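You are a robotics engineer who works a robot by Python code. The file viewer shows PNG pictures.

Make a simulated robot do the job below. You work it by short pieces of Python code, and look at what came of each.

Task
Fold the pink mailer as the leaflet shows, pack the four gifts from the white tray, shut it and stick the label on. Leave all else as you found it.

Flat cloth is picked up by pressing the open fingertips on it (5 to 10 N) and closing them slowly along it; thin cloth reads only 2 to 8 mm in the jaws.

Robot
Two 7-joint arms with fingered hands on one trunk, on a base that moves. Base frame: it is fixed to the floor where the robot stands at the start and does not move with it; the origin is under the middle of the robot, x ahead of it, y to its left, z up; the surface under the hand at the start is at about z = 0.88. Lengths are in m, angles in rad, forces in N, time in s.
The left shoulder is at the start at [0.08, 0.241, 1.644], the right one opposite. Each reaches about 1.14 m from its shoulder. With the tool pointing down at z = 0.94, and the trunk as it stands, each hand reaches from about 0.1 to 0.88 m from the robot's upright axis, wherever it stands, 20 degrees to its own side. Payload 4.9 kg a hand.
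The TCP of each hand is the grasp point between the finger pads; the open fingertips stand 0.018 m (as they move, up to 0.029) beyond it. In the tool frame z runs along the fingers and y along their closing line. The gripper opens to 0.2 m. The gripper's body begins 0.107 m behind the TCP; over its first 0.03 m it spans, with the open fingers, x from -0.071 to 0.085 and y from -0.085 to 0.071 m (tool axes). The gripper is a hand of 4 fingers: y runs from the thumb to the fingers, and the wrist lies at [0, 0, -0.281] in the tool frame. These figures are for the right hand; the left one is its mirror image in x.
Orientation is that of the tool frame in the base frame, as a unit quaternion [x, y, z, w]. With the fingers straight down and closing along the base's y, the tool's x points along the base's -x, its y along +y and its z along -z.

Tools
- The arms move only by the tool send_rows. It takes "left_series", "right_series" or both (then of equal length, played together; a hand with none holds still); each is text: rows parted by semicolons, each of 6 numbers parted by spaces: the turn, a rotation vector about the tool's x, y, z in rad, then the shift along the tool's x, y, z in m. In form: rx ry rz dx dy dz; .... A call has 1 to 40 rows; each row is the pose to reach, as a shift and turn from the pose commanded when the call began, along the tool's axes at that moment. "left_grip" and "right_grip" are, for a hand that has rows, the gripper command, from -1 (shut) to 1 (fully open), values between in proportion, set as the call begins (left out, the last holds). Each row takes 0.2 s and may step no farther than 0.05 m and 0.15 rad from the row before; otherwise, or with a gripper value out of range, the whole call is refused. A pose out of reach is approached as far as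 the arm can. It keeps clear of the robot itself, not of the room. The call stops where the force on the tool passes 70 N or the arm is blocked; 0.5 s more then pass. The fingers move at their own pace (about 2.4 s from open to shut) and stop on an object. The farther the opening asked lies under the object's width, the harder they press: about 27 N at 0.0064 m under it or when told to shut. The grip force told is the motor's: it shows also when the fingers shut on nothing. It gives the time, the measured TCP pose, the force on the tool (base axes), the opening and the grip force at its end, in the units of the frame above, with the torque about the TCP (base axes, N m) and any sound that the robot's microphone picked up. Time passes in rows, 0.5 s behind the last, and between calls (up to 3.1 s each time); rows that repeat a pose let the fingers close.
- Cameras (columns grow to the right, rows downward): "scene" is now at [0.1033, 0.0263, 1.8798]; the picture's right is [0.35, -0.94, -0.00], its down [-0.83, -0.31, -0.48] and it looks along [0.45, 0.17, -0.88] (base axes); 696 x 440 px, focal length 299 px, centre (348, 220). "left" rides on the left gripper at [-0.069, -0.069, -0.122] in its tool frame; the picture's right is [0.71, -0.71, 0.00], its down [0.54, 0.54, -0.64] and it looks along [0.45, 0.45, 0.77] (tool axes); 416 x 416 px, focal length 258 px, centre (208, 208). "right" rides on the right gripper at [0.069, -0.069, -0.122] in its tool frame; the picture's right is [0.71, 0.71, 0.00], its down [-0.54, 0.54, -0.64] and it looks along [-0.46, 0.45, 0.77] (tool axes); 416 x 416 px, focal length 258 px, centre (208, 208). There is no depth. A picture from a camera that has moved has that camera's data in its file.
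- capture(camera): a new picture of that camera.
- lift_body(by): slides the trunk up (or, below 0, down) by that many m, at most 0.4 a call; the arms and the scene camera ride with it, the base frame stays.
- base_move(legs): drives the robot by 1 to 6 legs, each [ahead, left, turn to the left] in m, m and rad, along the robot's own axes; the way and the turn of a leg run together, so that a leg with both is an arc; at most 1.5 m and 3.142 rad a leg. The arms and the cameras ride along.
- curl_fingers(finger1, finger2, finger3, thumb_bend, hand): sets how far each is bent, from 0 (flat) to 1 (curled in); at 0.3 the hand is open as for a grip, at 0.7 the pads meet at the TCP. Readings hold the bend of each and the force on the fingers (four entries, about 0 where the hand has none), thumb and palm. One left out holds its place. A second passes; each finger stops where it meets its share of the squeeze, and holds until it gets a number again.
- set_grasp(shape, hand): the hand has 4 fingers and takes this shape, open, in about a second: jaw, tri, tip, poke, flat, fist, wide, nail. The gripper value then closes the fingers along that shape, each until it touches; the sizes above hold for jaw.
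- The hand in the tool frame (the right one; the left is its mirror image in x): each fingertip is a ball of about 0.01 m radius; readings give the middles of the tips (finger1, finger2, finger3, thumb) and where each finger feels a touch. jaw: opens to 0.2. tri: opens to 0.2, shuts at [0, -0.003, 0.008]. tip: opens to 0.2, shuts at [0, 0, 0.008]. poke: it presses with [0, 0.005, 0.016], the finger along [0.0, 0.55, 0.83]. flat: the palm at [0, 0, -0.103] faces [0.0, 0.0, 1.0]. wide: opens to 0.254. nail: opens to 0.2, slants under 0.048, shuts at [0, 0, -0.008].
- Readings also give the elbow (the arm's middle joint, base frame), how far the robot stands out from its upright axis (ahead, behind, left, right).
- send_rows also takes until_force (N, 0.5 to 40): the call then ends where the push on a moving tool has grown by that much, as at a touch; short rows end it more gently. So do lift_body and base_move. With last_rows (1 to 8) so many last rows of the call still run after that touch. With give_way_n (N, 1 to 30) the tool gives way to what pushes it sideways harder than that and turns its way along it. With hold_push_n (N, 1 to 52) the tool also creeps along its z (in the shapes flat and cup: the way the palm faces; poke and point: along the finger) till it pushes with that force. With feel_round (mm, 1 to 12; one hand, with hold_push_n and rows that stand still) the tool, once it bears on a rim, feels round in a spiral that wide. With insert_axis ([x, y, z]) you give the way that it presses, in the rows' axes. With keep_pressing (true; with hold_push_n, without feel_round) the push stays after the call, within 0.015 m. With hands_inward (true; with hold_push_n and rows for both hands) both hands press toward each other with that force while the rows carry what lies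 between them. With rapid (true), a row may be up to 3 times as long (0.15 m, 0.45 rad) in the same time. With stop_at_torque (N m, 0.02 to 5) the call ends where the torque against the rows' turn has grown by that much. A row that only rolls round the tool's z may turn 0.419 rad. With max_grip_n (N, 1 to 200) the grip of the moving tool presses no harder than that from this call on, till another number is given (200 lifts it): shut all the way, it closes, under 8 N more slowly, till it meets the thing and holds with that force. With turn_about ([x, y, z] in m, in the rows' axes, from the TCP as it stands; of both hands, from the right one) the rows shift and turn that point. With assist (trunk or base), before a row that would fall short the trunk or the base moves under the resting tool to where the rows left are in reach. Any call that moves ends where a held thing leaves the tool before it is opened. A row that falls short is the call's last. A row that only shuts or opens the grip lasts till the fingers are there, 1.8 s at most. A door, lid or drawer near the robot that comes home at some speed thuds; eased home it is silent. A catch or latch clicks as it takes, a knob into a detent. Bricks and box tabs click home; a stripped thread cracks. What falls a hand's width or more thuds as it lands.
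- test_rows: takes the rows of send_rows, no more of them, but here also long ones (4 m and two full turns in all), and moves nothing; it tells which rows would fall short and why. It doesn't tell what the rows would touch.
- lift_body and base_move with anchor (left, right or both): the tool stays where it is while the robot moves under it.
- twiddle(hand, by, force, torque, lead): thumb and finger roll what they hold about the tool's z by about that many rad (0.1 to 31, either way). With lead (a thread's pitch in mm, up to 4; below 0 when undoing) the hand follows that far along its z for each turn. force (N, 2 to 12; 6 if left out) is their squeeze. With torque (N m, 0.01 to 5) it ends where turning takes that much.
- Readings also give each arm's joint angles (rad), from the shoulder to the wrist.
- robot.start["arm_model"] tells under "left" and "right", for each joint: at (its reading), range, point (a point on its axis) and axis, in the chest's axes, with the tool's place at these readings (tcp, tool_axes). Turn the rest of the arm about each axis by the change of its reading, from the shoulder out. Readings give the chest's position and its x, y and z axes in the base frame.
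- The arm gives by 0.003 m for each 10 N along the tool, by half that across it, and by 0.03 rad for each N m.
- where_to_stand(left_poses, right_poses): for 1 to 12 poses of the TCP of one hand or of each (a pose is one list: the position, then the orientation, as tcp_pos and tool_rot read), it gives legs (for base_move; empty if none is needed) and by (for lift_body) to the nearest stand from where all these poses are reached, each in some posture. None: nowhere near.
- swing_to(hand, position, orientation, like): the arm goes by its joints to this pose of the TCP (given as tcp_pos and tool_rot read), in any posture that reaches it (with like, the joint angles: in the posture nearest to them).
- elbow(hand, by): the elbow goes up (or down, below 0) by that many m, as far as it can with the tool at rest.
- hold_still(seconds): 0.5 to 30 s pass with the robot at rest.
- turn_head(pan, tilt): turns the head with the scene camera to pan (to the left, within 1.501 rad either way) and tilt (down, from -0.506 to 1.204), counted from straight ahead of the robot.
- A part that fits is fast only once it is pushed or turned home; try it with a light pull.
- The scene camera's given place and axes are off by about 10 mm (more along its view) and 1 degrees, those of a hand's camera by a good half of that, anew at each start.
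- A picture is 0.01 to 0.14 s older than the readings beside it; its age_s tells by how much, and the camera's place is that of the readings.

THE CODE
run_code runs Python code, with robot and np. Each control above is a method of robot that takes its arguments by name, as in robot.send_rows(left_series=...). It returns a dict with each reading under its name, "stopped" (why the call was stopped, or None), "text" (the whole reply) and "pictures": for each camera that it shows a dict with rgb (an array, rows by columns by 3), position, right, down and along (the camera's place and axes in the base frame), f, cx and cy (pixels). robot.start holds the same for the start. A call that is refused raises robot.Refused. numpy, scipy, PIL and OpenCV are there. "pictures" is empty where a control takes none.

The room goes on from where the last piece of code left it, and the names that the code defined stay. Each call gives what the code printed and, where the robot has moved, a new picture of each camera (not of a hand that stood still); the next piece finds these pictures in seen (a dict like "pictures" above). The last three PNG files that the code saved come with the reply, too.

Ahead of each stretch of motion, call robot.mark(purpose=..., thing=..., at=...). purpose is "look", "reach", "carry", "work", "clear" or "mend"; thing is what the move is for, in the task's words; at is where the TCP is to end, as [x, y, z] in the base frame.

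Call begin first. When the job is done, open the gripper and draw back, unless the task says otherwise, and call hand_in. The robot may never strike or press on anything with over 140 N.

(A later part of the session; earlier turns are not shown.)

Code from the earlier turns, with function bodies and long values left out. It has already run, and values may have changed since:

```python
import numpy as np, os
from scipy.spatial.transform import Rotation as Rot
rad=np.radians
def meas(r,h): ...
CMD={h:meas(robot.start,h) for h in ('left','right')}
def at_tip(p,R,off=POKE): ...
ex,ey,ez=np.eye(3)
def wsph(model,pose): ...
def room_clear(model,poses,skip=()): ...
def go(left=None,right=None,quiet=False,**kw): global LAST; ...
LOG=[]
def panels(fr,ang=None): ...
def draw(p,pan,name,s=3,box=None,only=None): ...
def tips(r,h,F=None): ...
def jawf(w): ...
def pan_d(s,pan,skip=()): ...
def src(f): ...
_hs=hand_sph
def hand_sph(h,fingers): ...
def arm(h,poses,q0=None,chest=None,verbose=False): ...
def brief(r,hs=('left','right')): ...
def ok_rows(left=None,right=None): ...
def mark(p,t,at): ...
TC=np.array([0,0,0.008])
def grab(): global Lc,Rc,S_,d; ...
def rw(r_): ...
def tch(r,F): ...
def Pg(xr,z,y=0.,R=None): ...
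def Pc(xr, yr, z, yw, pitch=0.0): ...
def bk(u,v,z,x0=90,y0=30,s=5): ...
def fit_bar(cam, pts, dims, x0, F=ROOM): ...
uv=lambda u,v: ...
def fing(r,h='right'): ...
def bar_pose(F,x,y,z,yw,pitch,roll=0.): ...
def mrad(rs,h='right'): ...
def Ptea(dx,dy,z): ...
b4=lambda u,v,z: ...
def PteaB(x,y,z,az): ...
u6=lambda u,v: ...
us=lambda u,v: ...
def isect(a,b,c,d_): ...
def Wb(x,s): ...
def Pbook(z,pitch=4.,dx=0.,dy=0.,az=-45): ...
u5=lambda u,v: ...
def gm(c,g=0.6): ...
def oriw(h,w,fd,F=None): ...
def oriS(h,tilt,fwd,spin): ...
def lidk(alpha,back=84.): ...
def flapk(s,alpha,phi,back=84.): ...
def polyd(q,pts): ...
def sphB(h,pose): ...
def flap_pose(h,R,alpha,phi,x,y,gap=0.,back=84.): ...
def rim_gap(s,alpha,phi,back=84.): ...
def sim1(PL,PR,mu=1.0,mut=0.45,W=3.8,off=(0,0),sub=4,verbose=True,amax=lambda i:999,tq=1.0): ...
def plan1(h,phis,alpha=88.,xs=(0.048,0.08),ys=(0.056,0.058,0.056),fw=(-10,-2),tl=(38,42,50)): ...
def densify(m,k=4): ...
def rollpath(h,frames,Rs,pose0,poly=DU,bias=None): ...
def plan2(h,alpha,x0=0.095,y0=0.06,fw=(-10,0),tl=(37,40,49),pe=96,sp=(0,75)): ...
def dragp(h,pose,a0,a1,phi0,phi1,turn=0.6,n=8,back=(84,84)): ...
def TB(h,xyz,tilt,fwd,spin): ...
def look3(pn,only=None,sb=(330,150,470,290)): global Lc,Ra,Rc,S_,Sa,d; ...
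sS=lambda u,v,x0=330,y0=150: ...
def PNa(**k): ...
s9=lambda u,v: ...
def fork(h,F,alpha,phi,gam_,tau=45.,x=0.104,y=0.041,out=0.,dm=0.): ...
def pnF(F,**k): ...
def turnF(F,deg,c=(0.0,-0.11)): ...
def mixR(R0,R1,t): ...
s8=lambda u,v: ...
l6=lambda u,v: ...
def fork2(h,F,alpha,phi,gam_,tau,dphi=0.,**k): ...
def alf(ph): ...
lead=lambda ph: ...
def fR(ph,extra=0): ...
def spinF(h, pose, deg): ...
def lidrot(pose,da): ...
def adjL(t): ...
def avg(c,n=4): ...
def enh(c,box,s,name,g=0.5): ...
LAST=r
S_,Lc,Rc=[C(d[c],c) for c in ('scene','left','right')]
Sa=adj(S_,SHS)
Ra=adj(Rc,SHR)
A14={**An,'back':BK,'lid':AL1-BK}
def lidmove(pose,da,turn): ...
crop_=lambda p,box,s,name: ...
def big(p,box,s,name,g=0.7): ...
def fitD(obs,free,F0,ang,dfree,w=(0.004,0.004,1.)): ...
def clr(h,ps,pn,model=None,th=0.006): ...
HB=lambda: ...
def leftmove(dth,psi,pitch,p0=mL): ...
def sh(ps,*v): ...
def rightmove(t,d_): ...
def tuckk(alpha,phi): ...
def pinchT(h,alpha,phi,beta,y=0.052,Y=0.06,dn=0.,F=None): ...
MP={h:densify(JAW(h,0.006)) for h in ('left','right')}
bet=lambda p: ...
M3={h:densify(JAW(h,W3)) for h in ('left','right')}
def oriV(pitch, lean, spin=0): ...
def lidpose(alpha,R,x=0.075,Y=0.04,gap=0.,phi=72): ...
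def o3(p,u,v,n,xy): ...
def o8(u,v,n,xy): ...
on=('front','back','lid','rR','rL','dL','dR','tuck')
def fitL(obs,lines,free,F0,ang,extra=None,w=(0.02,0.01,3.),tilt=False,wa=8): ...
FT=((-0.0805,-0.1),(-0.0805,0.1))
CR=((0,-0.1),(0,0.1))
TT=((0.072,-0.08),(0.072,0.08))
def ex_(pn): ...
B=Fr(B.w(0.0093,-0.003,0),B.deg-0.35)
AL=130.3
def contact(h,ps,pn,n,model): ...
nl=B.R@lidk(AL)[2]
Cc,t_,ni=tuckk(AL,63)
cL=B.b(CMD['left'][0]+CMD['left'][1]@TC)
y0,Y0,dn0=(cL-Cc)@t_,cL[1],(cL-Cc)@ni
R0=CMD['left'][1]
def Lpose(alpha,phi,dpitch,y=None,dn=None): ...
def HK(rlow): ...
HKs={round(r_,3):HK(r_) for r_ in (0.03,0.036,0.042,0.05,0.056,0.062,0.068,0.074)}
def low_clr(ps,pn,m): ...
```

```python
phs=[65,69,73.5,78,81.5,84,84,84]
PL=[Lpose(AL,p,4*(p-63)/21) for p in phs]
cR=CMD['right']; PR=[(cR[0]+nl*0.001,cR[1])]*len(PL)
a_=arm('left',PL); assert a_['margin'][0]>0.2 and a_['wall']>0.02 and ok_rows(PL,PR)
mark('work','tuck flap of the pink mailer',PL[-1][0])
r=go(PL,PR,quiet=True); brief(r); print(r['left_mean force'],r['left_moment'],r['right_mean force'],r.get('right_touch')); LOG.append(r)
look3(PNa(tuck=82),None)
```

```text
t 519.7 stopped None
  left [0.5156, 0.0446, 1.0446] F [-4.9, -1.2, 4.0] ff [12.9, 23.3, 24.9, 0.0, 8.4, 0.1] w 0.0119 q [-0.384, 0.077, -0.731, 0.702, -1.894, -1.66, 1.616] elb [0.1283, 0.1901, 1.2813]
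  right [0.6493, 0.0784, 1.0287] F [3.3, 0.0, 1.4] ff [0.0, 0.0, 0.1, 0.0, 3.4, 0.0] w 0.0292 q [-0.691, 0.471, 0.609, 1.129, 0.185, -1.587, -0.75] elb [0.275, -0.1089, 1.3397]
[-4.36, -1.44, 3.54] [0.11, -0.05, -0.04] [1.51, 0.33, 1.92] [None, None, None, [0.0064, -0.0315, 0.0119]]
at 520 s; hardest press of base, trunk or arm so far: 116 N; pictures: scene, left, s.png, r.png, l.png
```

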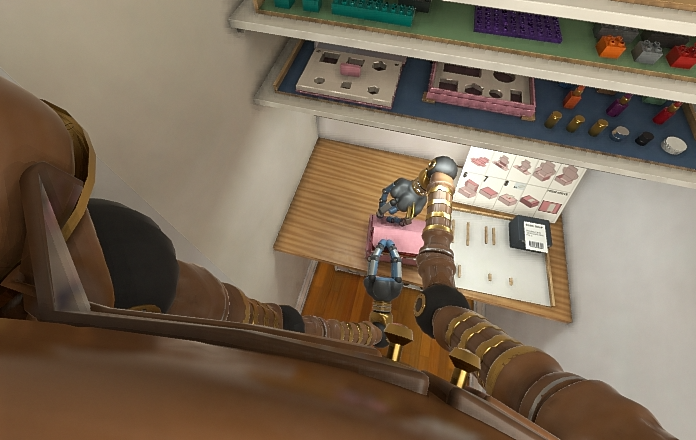

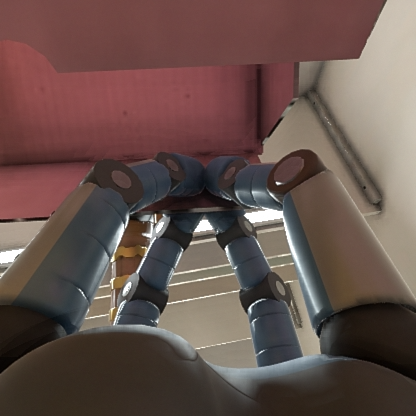

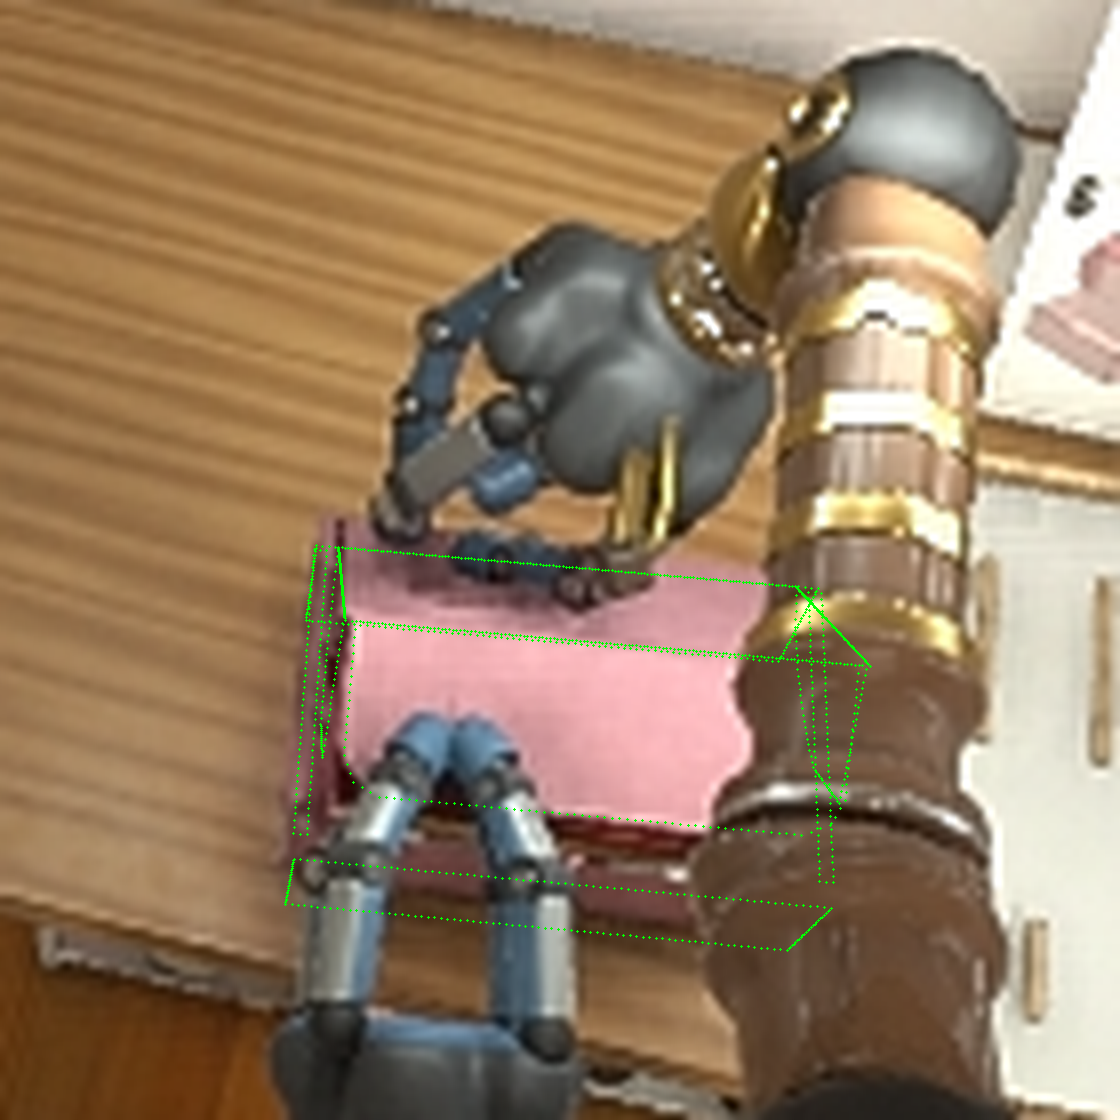

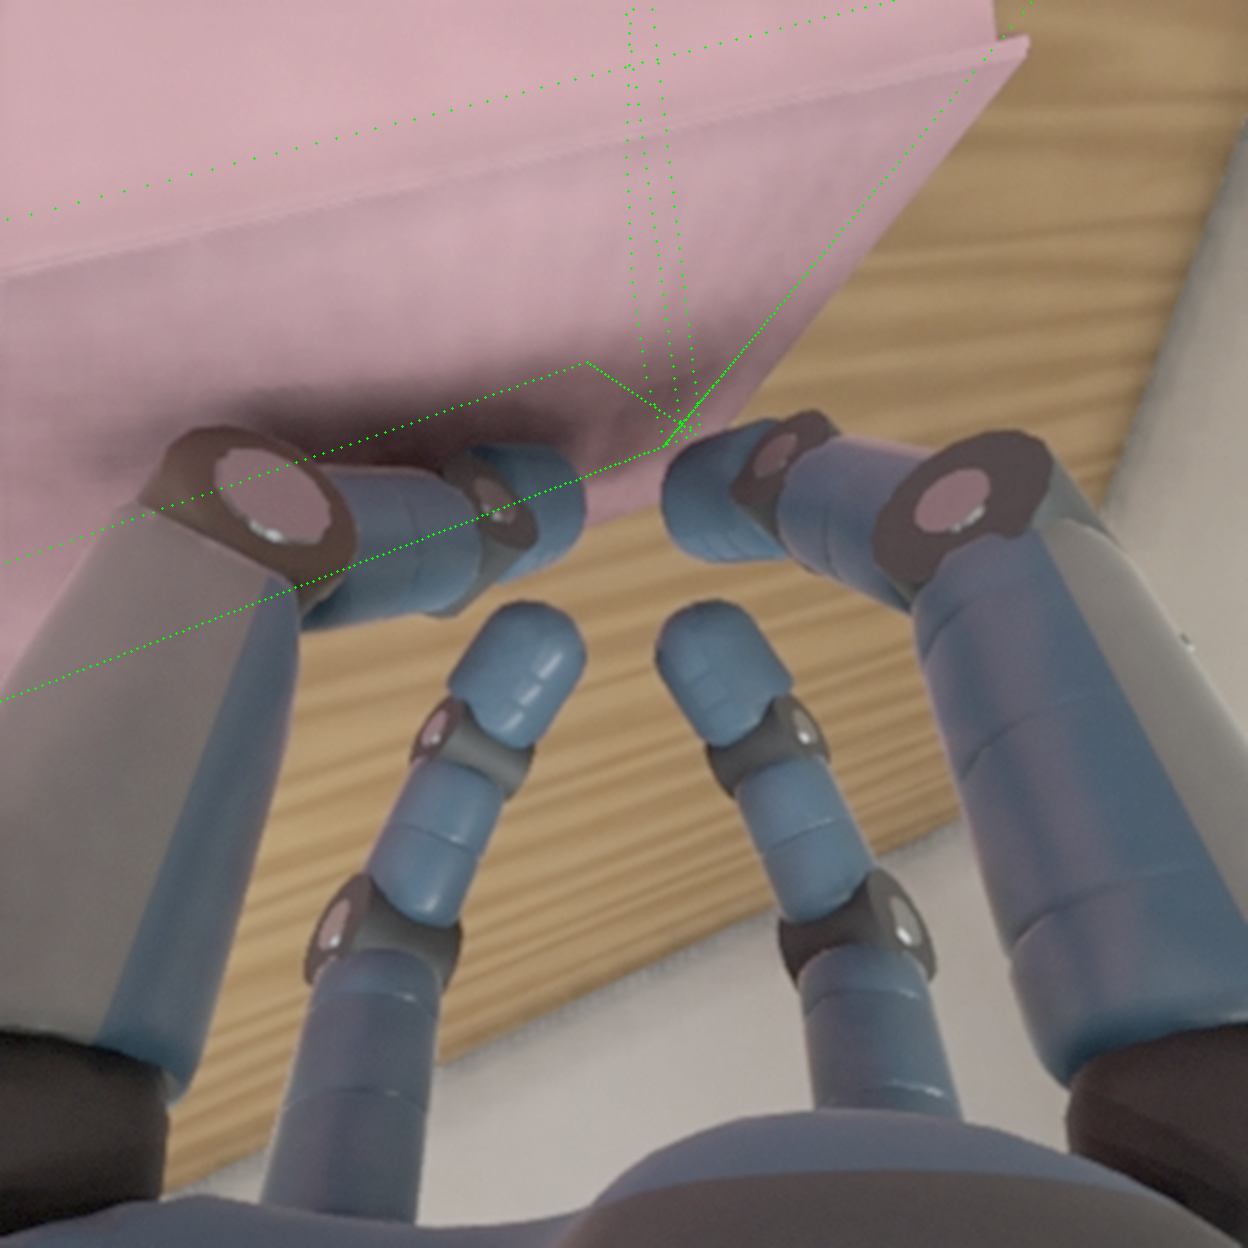

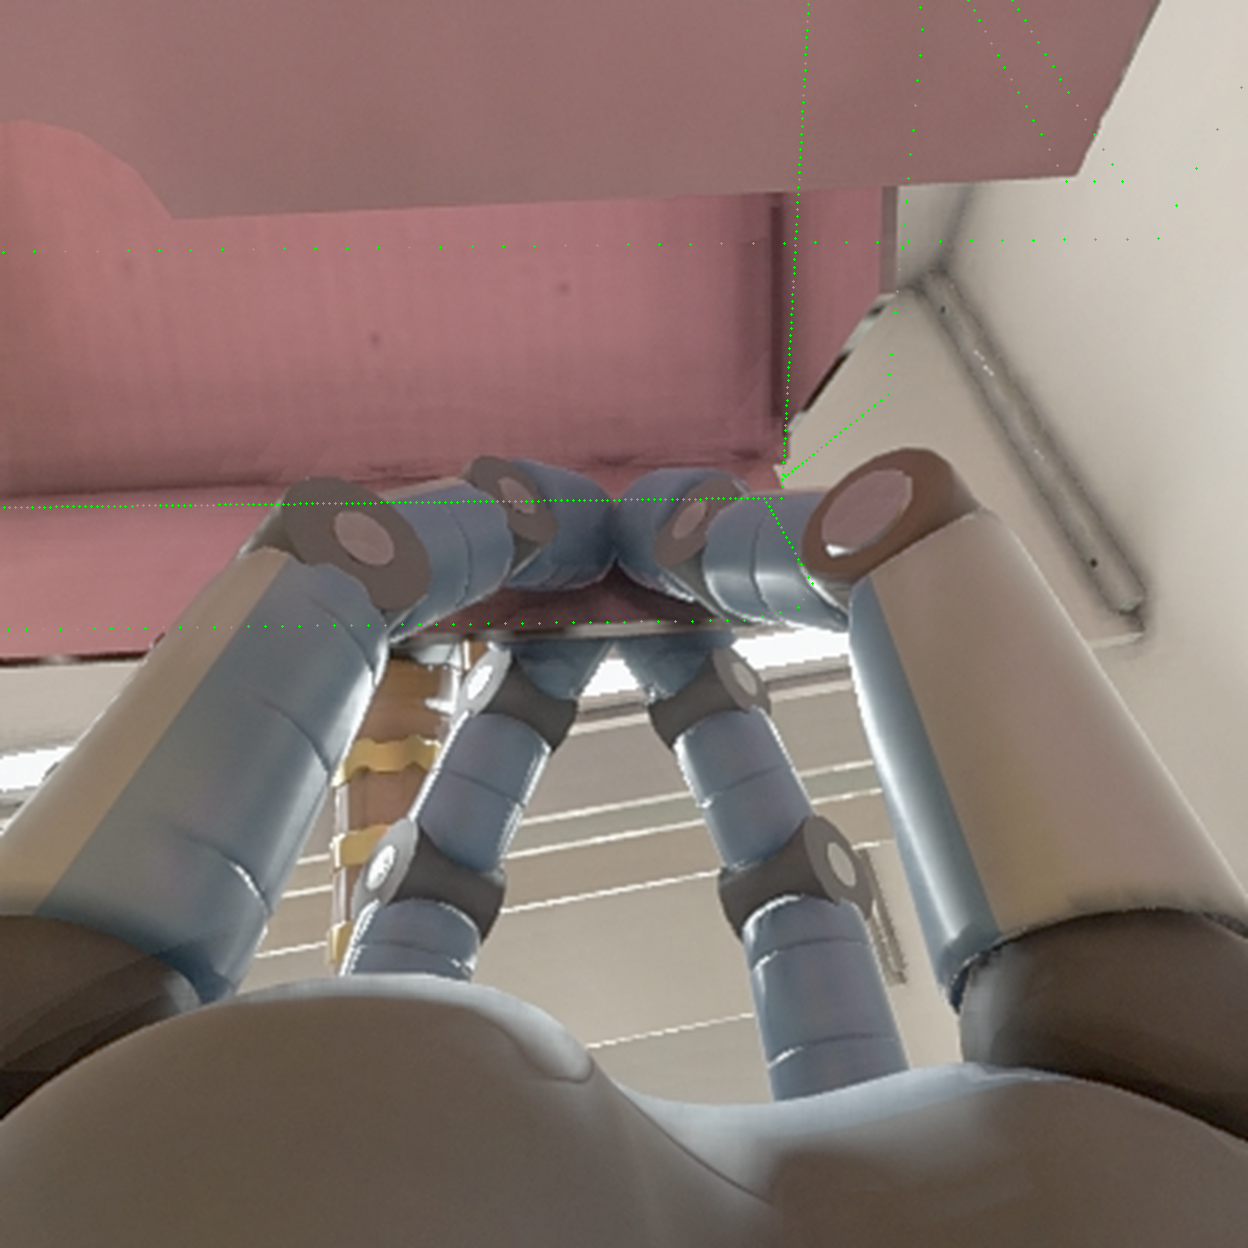

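```python
obs=[o3(Lc,898,293,'dL',(0.120,0.068)),o3(Lc,785,435,'dL',(0.144,0)),o3(Lc,783,465,'lid',(0.149,0.1075)),o3(Lc,1077,175,'front',(-0.0805,0.118)),o3(Ra,1028,42,'lid',(0.149,0.1075)),o3(Ra,997,35,'tuck',(0,0.103)),o8(322,518,'sL',(0.0755,0.081))]
HG=((0,-0.1),(0,0.1))
lines=[o3(Lc,200,217,'front',FT),o3(Lc,800,190,'front',FT),o3(Lc,20,497,'tuck',CR),o3(Lc,20,660,'tuck',TT),o3(Lc,600,632,'tuck',TT),o3(Ra,0,272,'tuck',CR),o3(Ra,500,153,'tuck',CR),o3(Ra,610,522,'lid',HG),o8(700,557,'lid',HG),o8(670,873,'front',FT),o8(640,913,'front',HG),o8(640,818,'tuck',TT)]
tl=tips(LAST,'left'); tr=tips(LAST,'right')
def ex_(pn):
    M=pn['tuck'][1]; q=(tl-M[:3,3])@M[:3,:3]; M=pn['lid'][1]; q2=(tr[3]-M[:3,3])@M[:3,:3]
    return [q[:,2].mean()/0.001,(q[:,0].mean()-0.052)/0.002,(q2[2]+0.0108)/0.001]
F1,A1=fitL(obs,lines,['lid','tuck','dL','front','back'],B,{**A14,'lid':46,'tuck':72},ex_)
pn=panels(F1,A1); draw(Sa,pn,'s.png',s=8,box=(330,150,470,290),only=on); draw(gm(Ra),pn,'r.png',s=3,only=on); draw(gm(Lc),pn,'l.png',s=3,only=on)
M=pn['tuck'][1]; print(((tl-M[:3,3])@M[:3,:3]).round(4)); M=pn['lid'][1]; print(((tr-M[:3,3])@M[:3,:3]).round(4)); print(clr('right',meas(LAST,'right'),pn,M3['right']))
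```

```text
shift [ 0.0109 -0.0003 -1.4446 -0.     -0.    ] {'lid': 44.8, 'tuck': 69.4, 'dL': 87.6, 'front': 83.1, 'back': 89.8} 
res [ 0.   0.9  0.1  0.9  0.3 -0.5  4.  -0.6 -1.8 -0.4 -1.8  0.7 -0.1  0.1 -1.2 -0.7 -1.5 -1.1 -0.4 -0.   0.  -1.3 -0.5 -0.5 -0.7 -0.8  0.7 -0.2  0.4]
[[ 0.0518  0.0558  0.0091]
 [ 0.0504  0.0573 -0.0076]
 [ 0.0507  0.0716 -0.0076]
 [ 0.0533  0.0739  0.0089]]
[[ 0.074   0.0851 -0.0227]
 [ 0.0486  0.0818 -0.0459]
 [ 0.0411  0.0487 -0.0313]
 [ 0.0658  0.0551 -0.0104]]
{('lid', 'thp'): 0.0059, ('lid', 'thm'): -0.0047, ('lid', 'thd'): -0.0044}
at 520 s; hardest press of base, trunk or arm so far: 116 N; pictures: s.png, r.png, l.png
```

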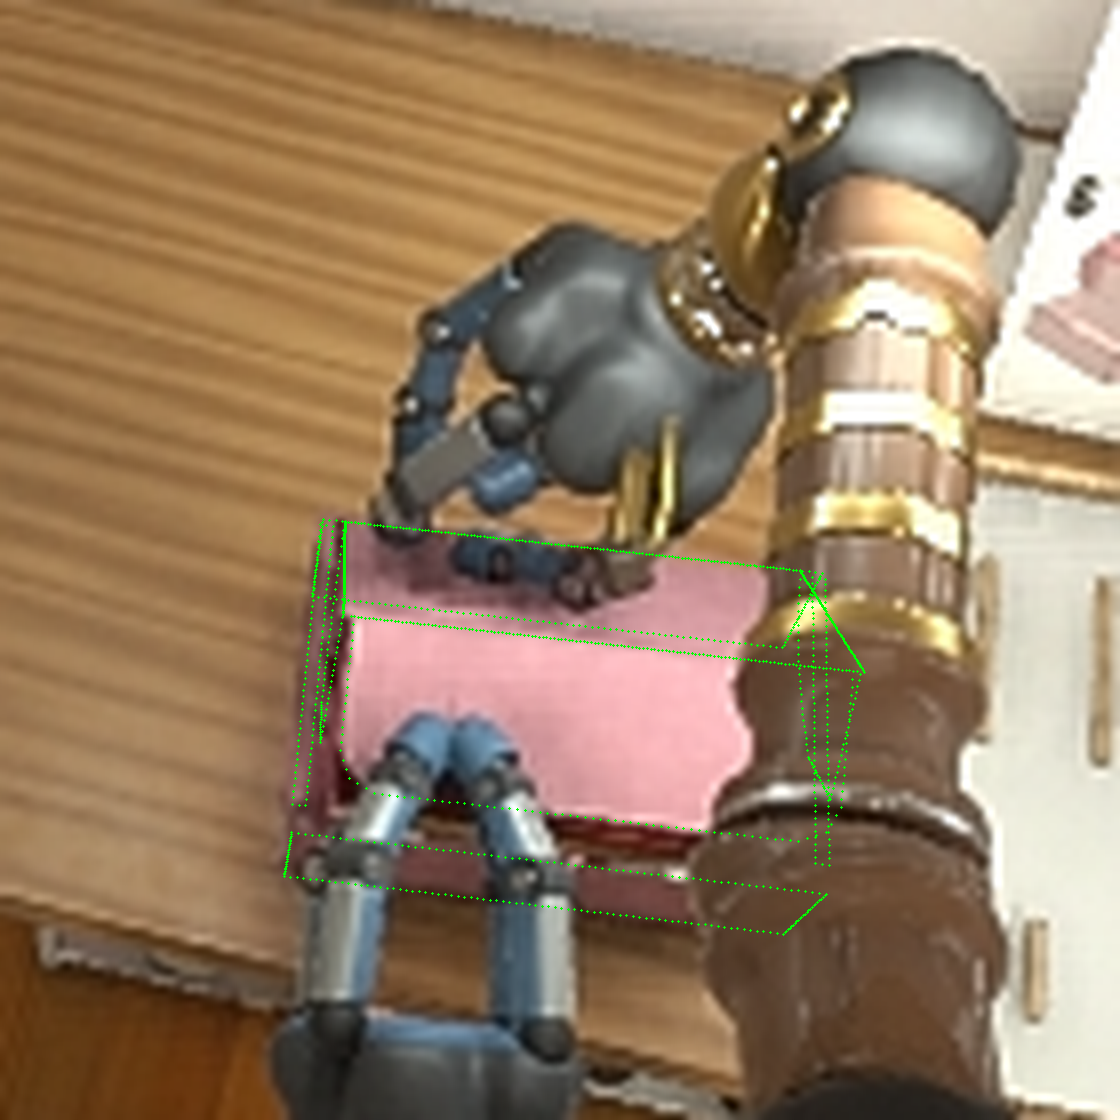

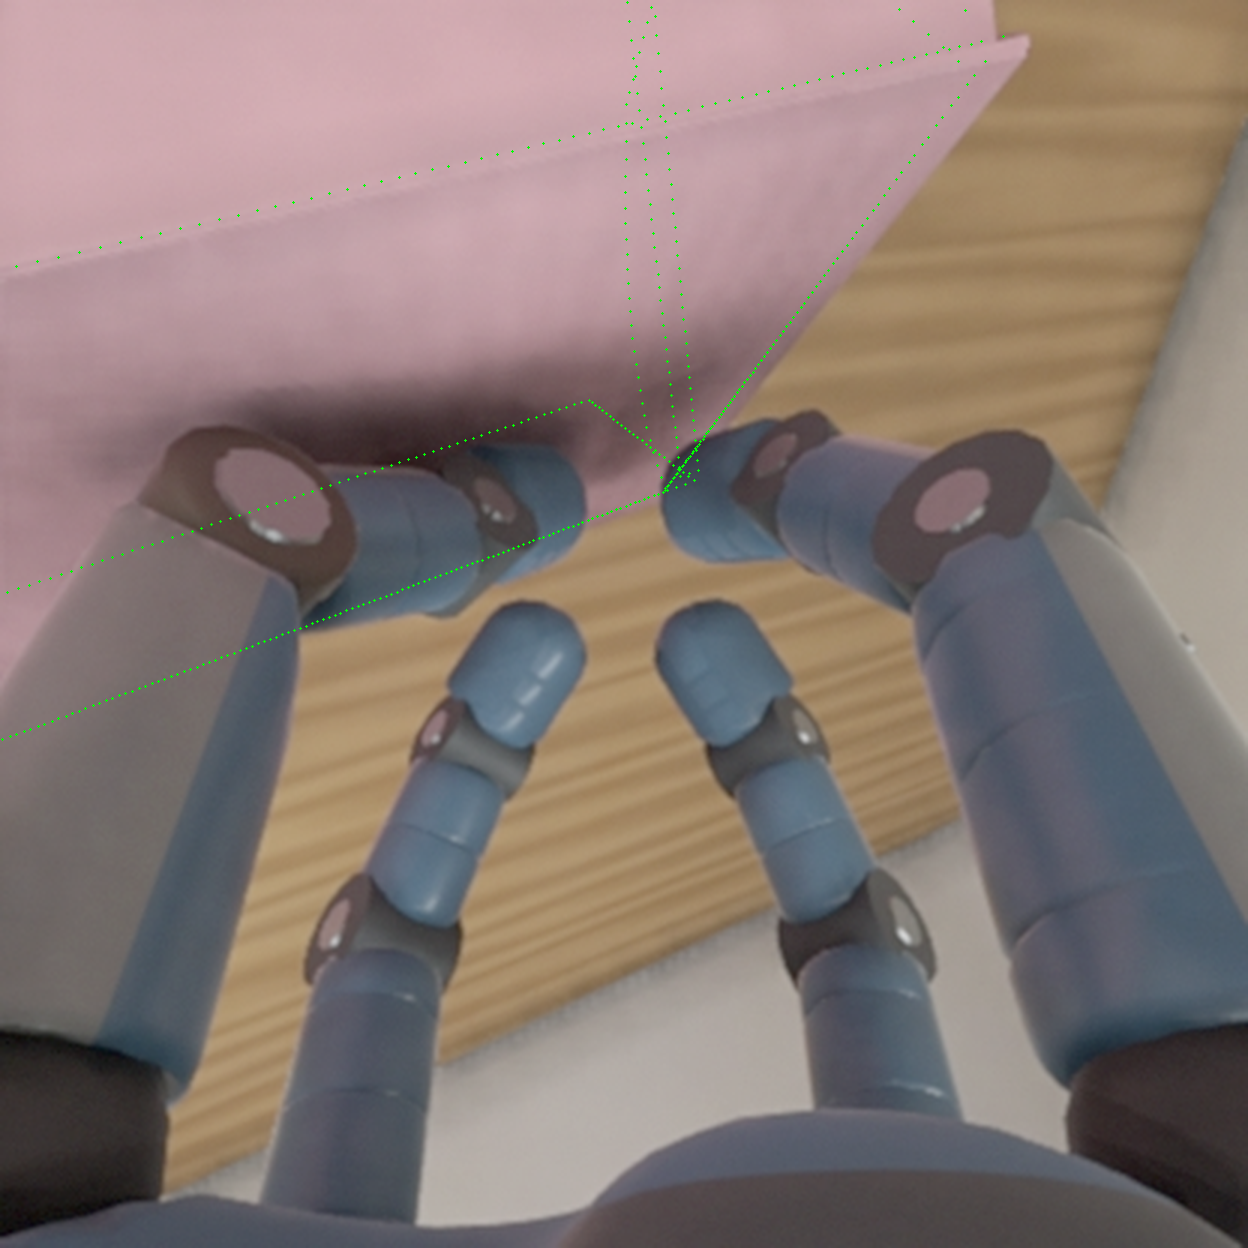

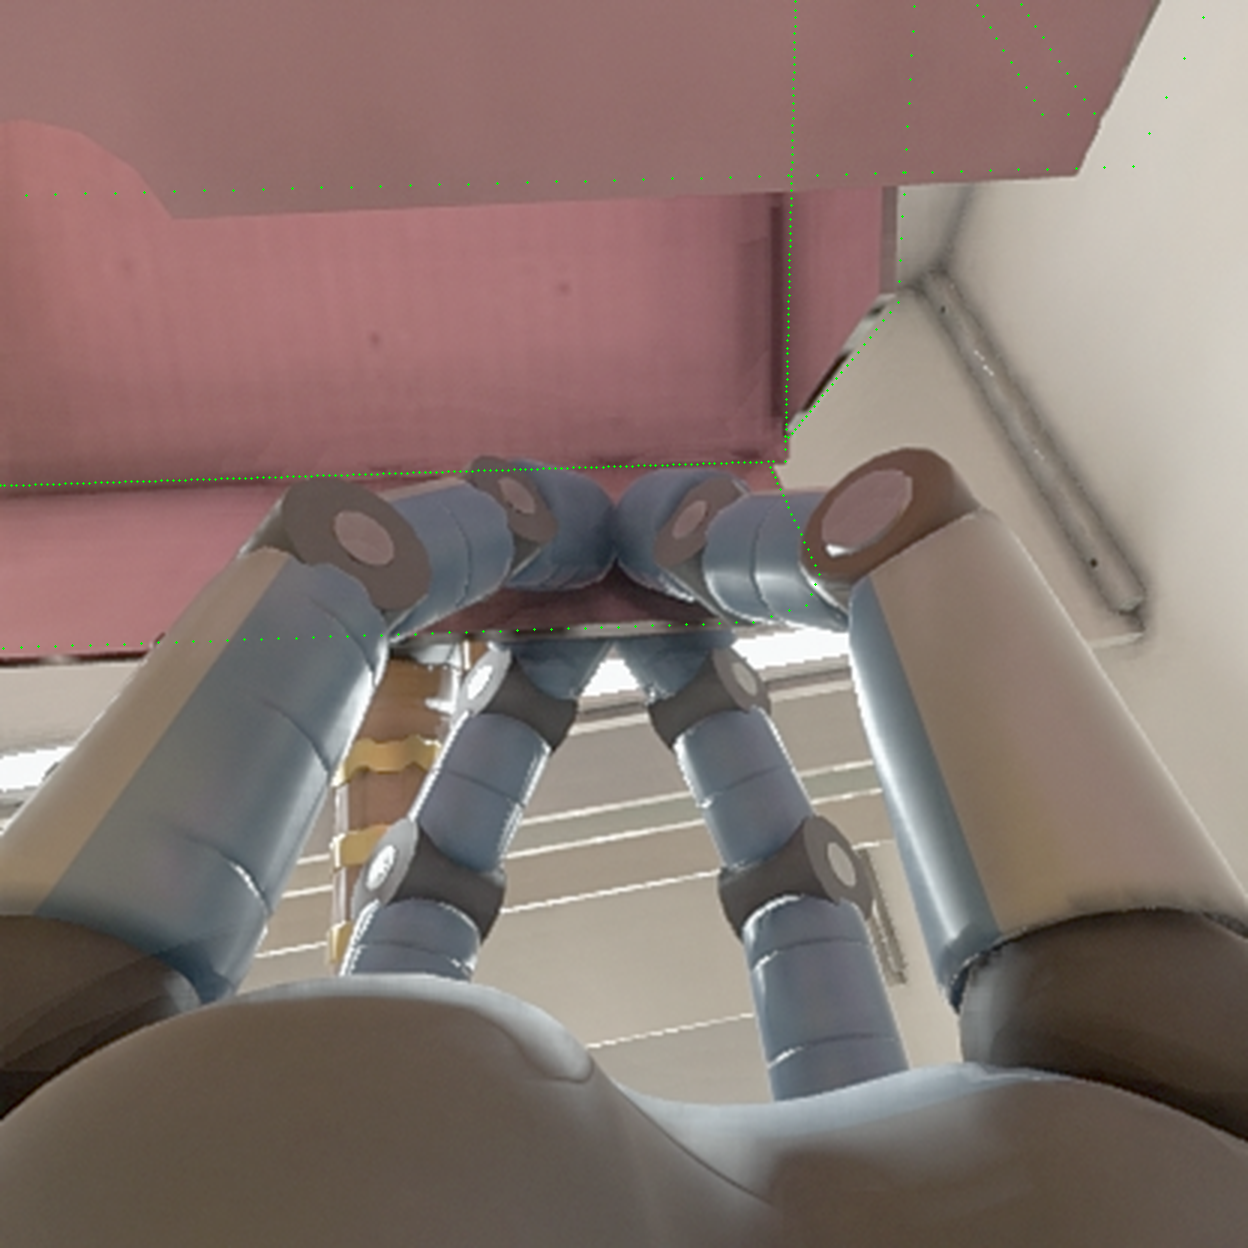

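```python
B=F1; BK=89.8; lidk.__defaults__=(BK,); flapk.__defaults__=(BK,); A14.update(A1); AL=BK+A14['lid']; pn=PNa()
ps=meas(LAST,'left'); print({k:low_clr(ps,pn,m) for k,m in HKs.items() if k>0.04})
c=low_clr(ps,pn,HK(0.0525)); assert min(c.values())>0.002,c
mark('work','tuck flap of the pink mailer',CMD['left'][0])
r=robot.curl_fingers(hand='left',finger1=0.53,thumb_bend=0.53); LAST=r; LOG.append(r); brief(r); print(r['left_bend'],r['left_fingertips'],r.get('left_touch'),r.get('left_mean force'),r['left_moment'])
look3(PNa(),None)
```

```text
{0.042: {'tuck': 0.0165, 'dL': 0.0119, 'front': 0.0164, 'rL': 0.0266, 'sL': 0.0254}, 0.05: {'tuck': 0.0221, 'dL': 0.0054, 'front': 0.0134, 'rL': 0.023, 'sL': 0.0215}, 0.056: {'tuck': 0.0262, 'dL': 0.0007, 'front': 0.0111, 'rL': 0.0204, 'sL': 0.0187}, 0.062: {'tuck': 0.0307, 'dL': -0.0035, 'front': 0.0088, 'rL': 0.0179, 'sL': 0.016}, 0.068: {'tuck': 0.0355, 'dL': -0.0061, 'front': 0.0066, 'rL': 0.0152, 'sL': 0.0134}, 0.074: {'tuck': 0.0405, 'dL': -0.0046, 'front': 0.0043, 'rL': 0.0126, 'sL': 0.0109}}
t 521.0 stopped None
  left [0.5144, 0.0447, 1.0437] F [-4.4, -0.9, 3.8] ff [0.0, 0.0, 0.1, 0.0, 0.0, 0.0] w 0.0331 q [-0.382, 0.075, -0.73, 0.705, -1.894, -1.658, 1.613] elb [0.1304, 0.192, 1.283]
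  right [0.649, 0.0786, 1.0284] F [2.6, 0.6, 0.2] ff [0.0, 0.0, 0.0, 0.0, 2.5, 0.0] w 0.0292 q [-0.693, 0.469, 0.609, 1.133, 0.187, -1.587, -0.749] elb [0.2786, -0.1121, 1.3422]
[0.63, 0.72, 0.72, 0.57] [[-0.0285, 0.0015, 0.0078], [-0.0037, 0.0064, 0.0042], [0.0054, -0.0043, 0.0045], [0.0001, -0.0378, 0.0062]] None [-4.07, -1.04, 3.07] [0.03, 0.01, 0.03]
at 521 s; hardest press of base, trunk or arm so far: 116 N; pictures: scene, left, s.png, r.png, l.png
```

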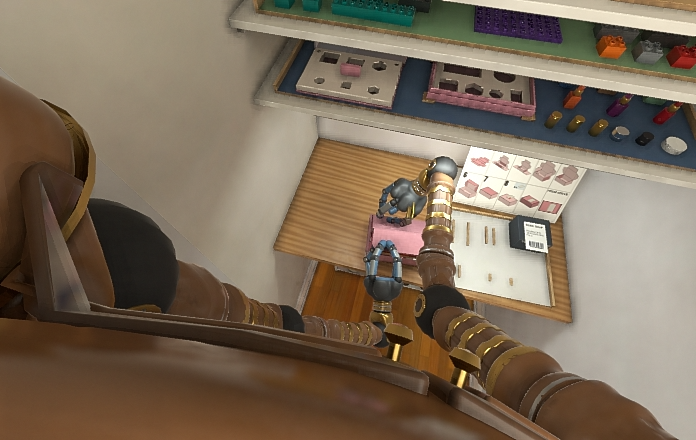

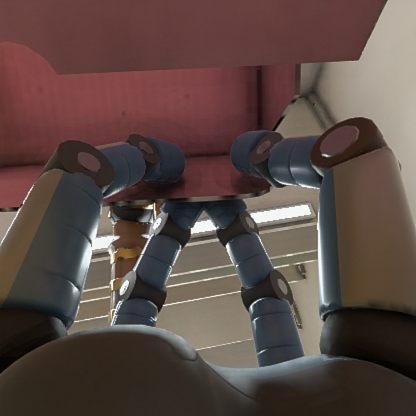

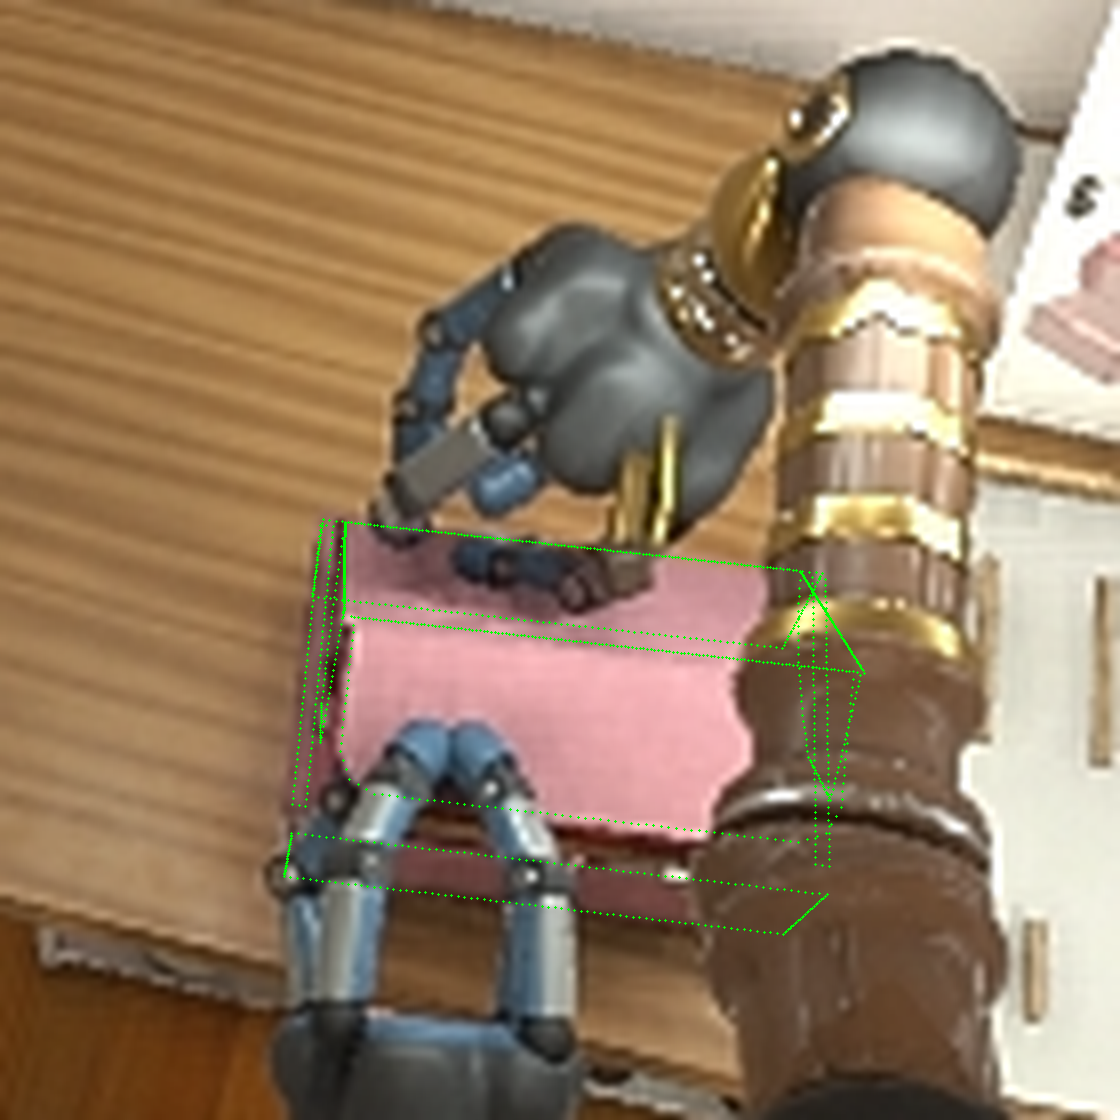

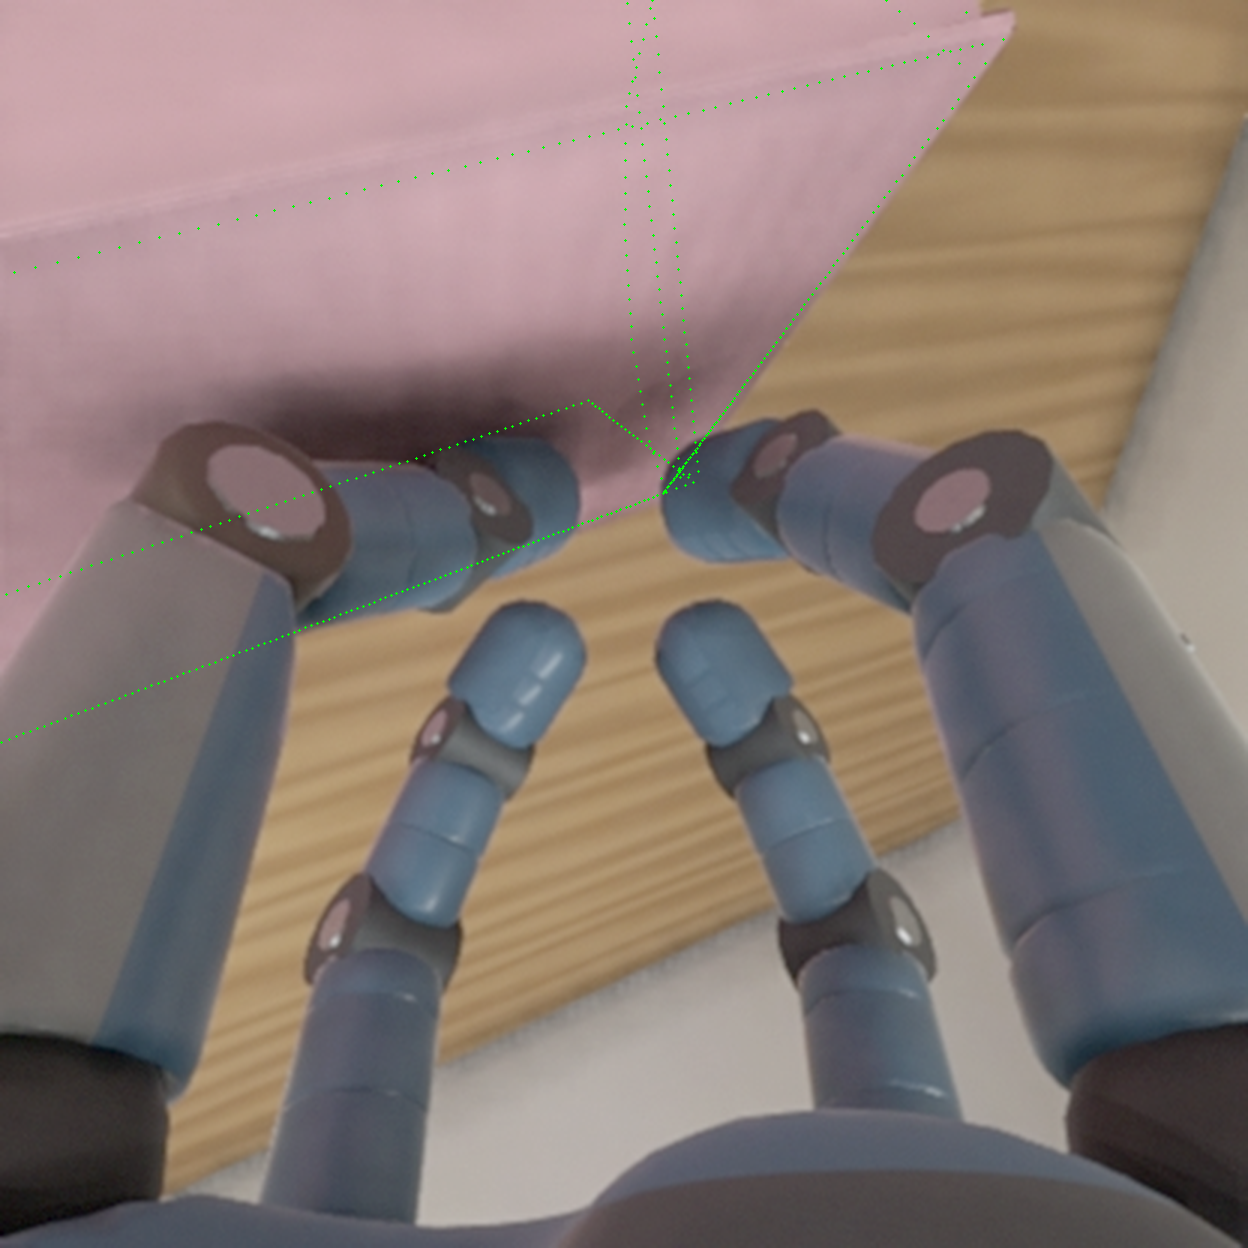

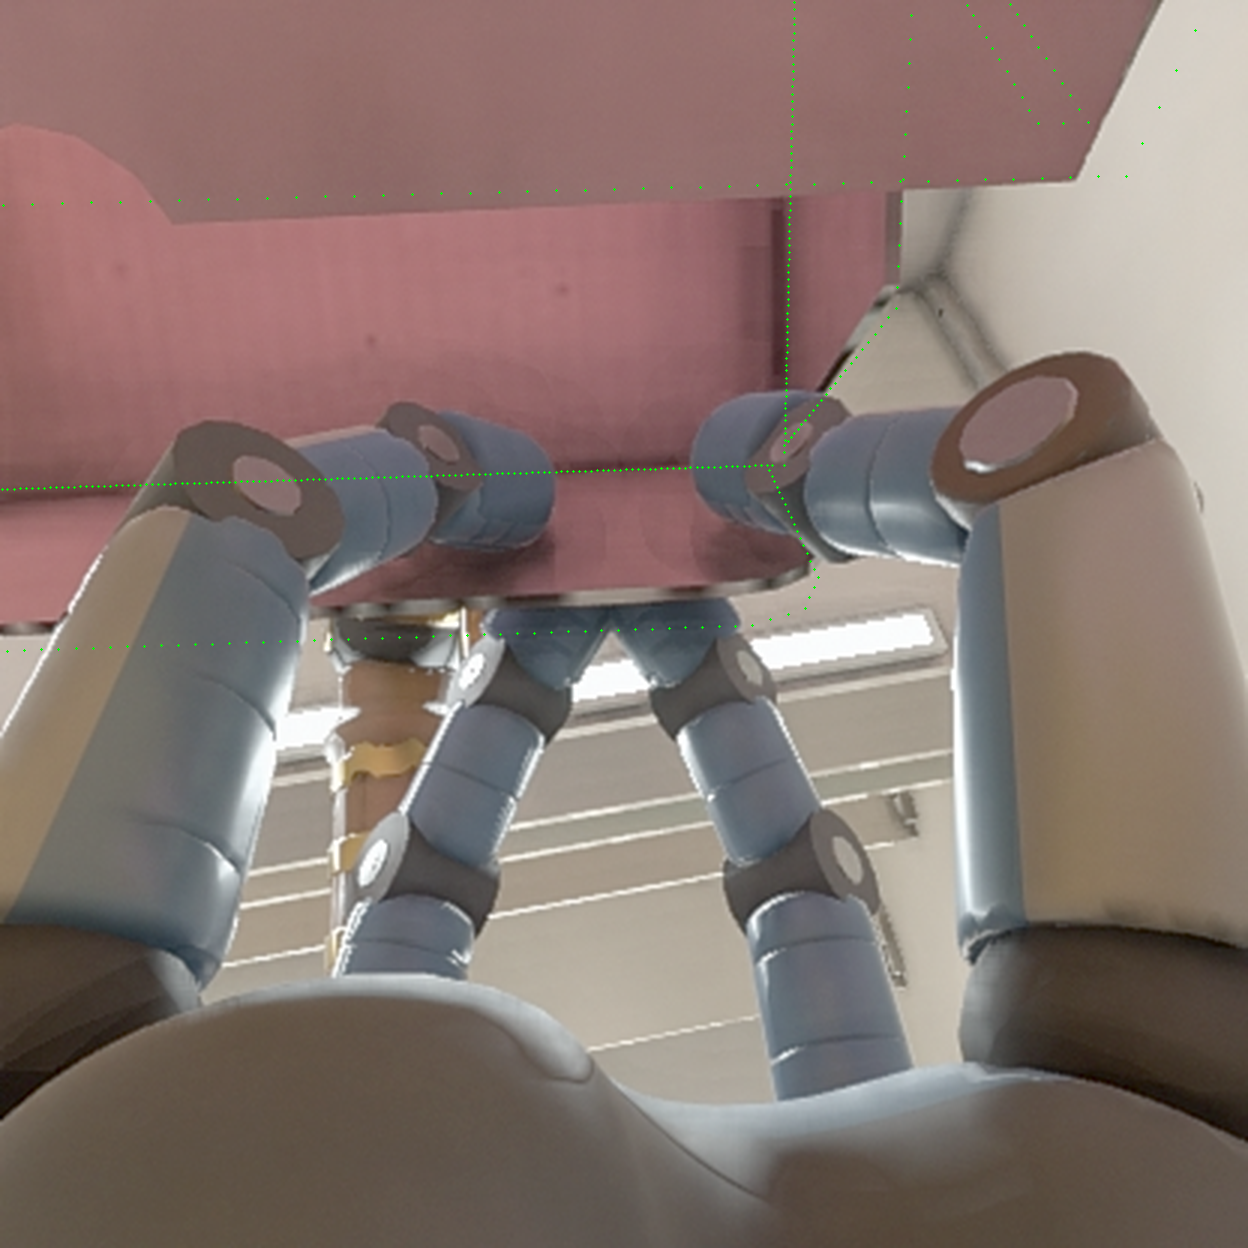

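```python
q=robot.capture(camera='left'); print(q['text'][:1500]); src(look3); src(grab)
```

```text
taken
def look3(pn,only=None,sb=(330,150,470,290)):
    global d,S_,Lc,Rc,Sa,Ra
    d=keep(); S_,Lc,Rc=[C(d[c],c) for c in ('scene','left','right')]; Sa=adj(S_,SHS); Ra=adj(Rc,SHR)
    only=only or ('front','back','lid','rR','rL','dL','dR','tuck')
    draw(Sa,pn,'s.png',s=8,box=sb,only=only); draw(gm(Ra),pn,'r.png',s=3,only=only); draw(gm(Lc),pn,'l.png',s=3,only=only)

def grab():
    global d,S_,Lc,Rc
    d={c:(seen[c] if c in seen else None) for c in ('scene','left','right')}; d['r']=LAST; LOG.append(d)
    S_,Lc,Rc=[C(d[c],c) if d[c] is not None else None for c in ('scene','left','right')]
at 521 s; hardest press of base, trunk or arm so far: 116 N; pictures: none, as the robot has not moved
```

```python
r=robot.hold_still(seconds=0.5); LAST=r; brief(r); print(r['left_bend'],r['left_fingertips'],r.get('left_touch'),r.get('left_mean force'),r['left_moment'],r['right_mean force'],r.get('right_touch'))
look3(PNa(lid=A14['lid']+1,tuck=75),None)
```

```text
t 521.5 stopped None
  left [0.5143, 0.0447, 1.0437] F [-3.5, -1.4, 3.0] ff [0.0, 0.0, 0.0, 0.1, 0.0, 0.1] w 0.046 q [-0.382, 0.075, -0.73, 0.705, -1.894, -1.658, 1.614] elb [0.1304, 0.192, 1.283]
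  right [0.6489, 0.0784, 1.0284] F [2.3, 0.4, 1.1] ff [0.0, 0.0, 0.1, 0.0, 2.6, 0.0] w 0.0296 q [-0.693, 0.468, 0.611, 1.133, 0.187, -1.588, -0.749] elb [0.2786, -0.1121, 1.3422]
[0.6, 0.72, 0.72, 0.54] [[-0.035, -0.0017, 0.0072], [-0.0039, 0.0051, 0.0055], [0.0054, -0.0043, 0.0045], [0.0006, -0.0514, 0.0076]] None [-3.55, -1.42, 3.14] [0.04, -0.04, 0.0] [1.47, 1.0, 1.49] [None, None, None, [0.0058, -0.0336, 0.0119]]
at 522 s; hardest press of base, trunk or arm so far: 116 N; pictures: scene, left, s.png, r.png, l.png
```

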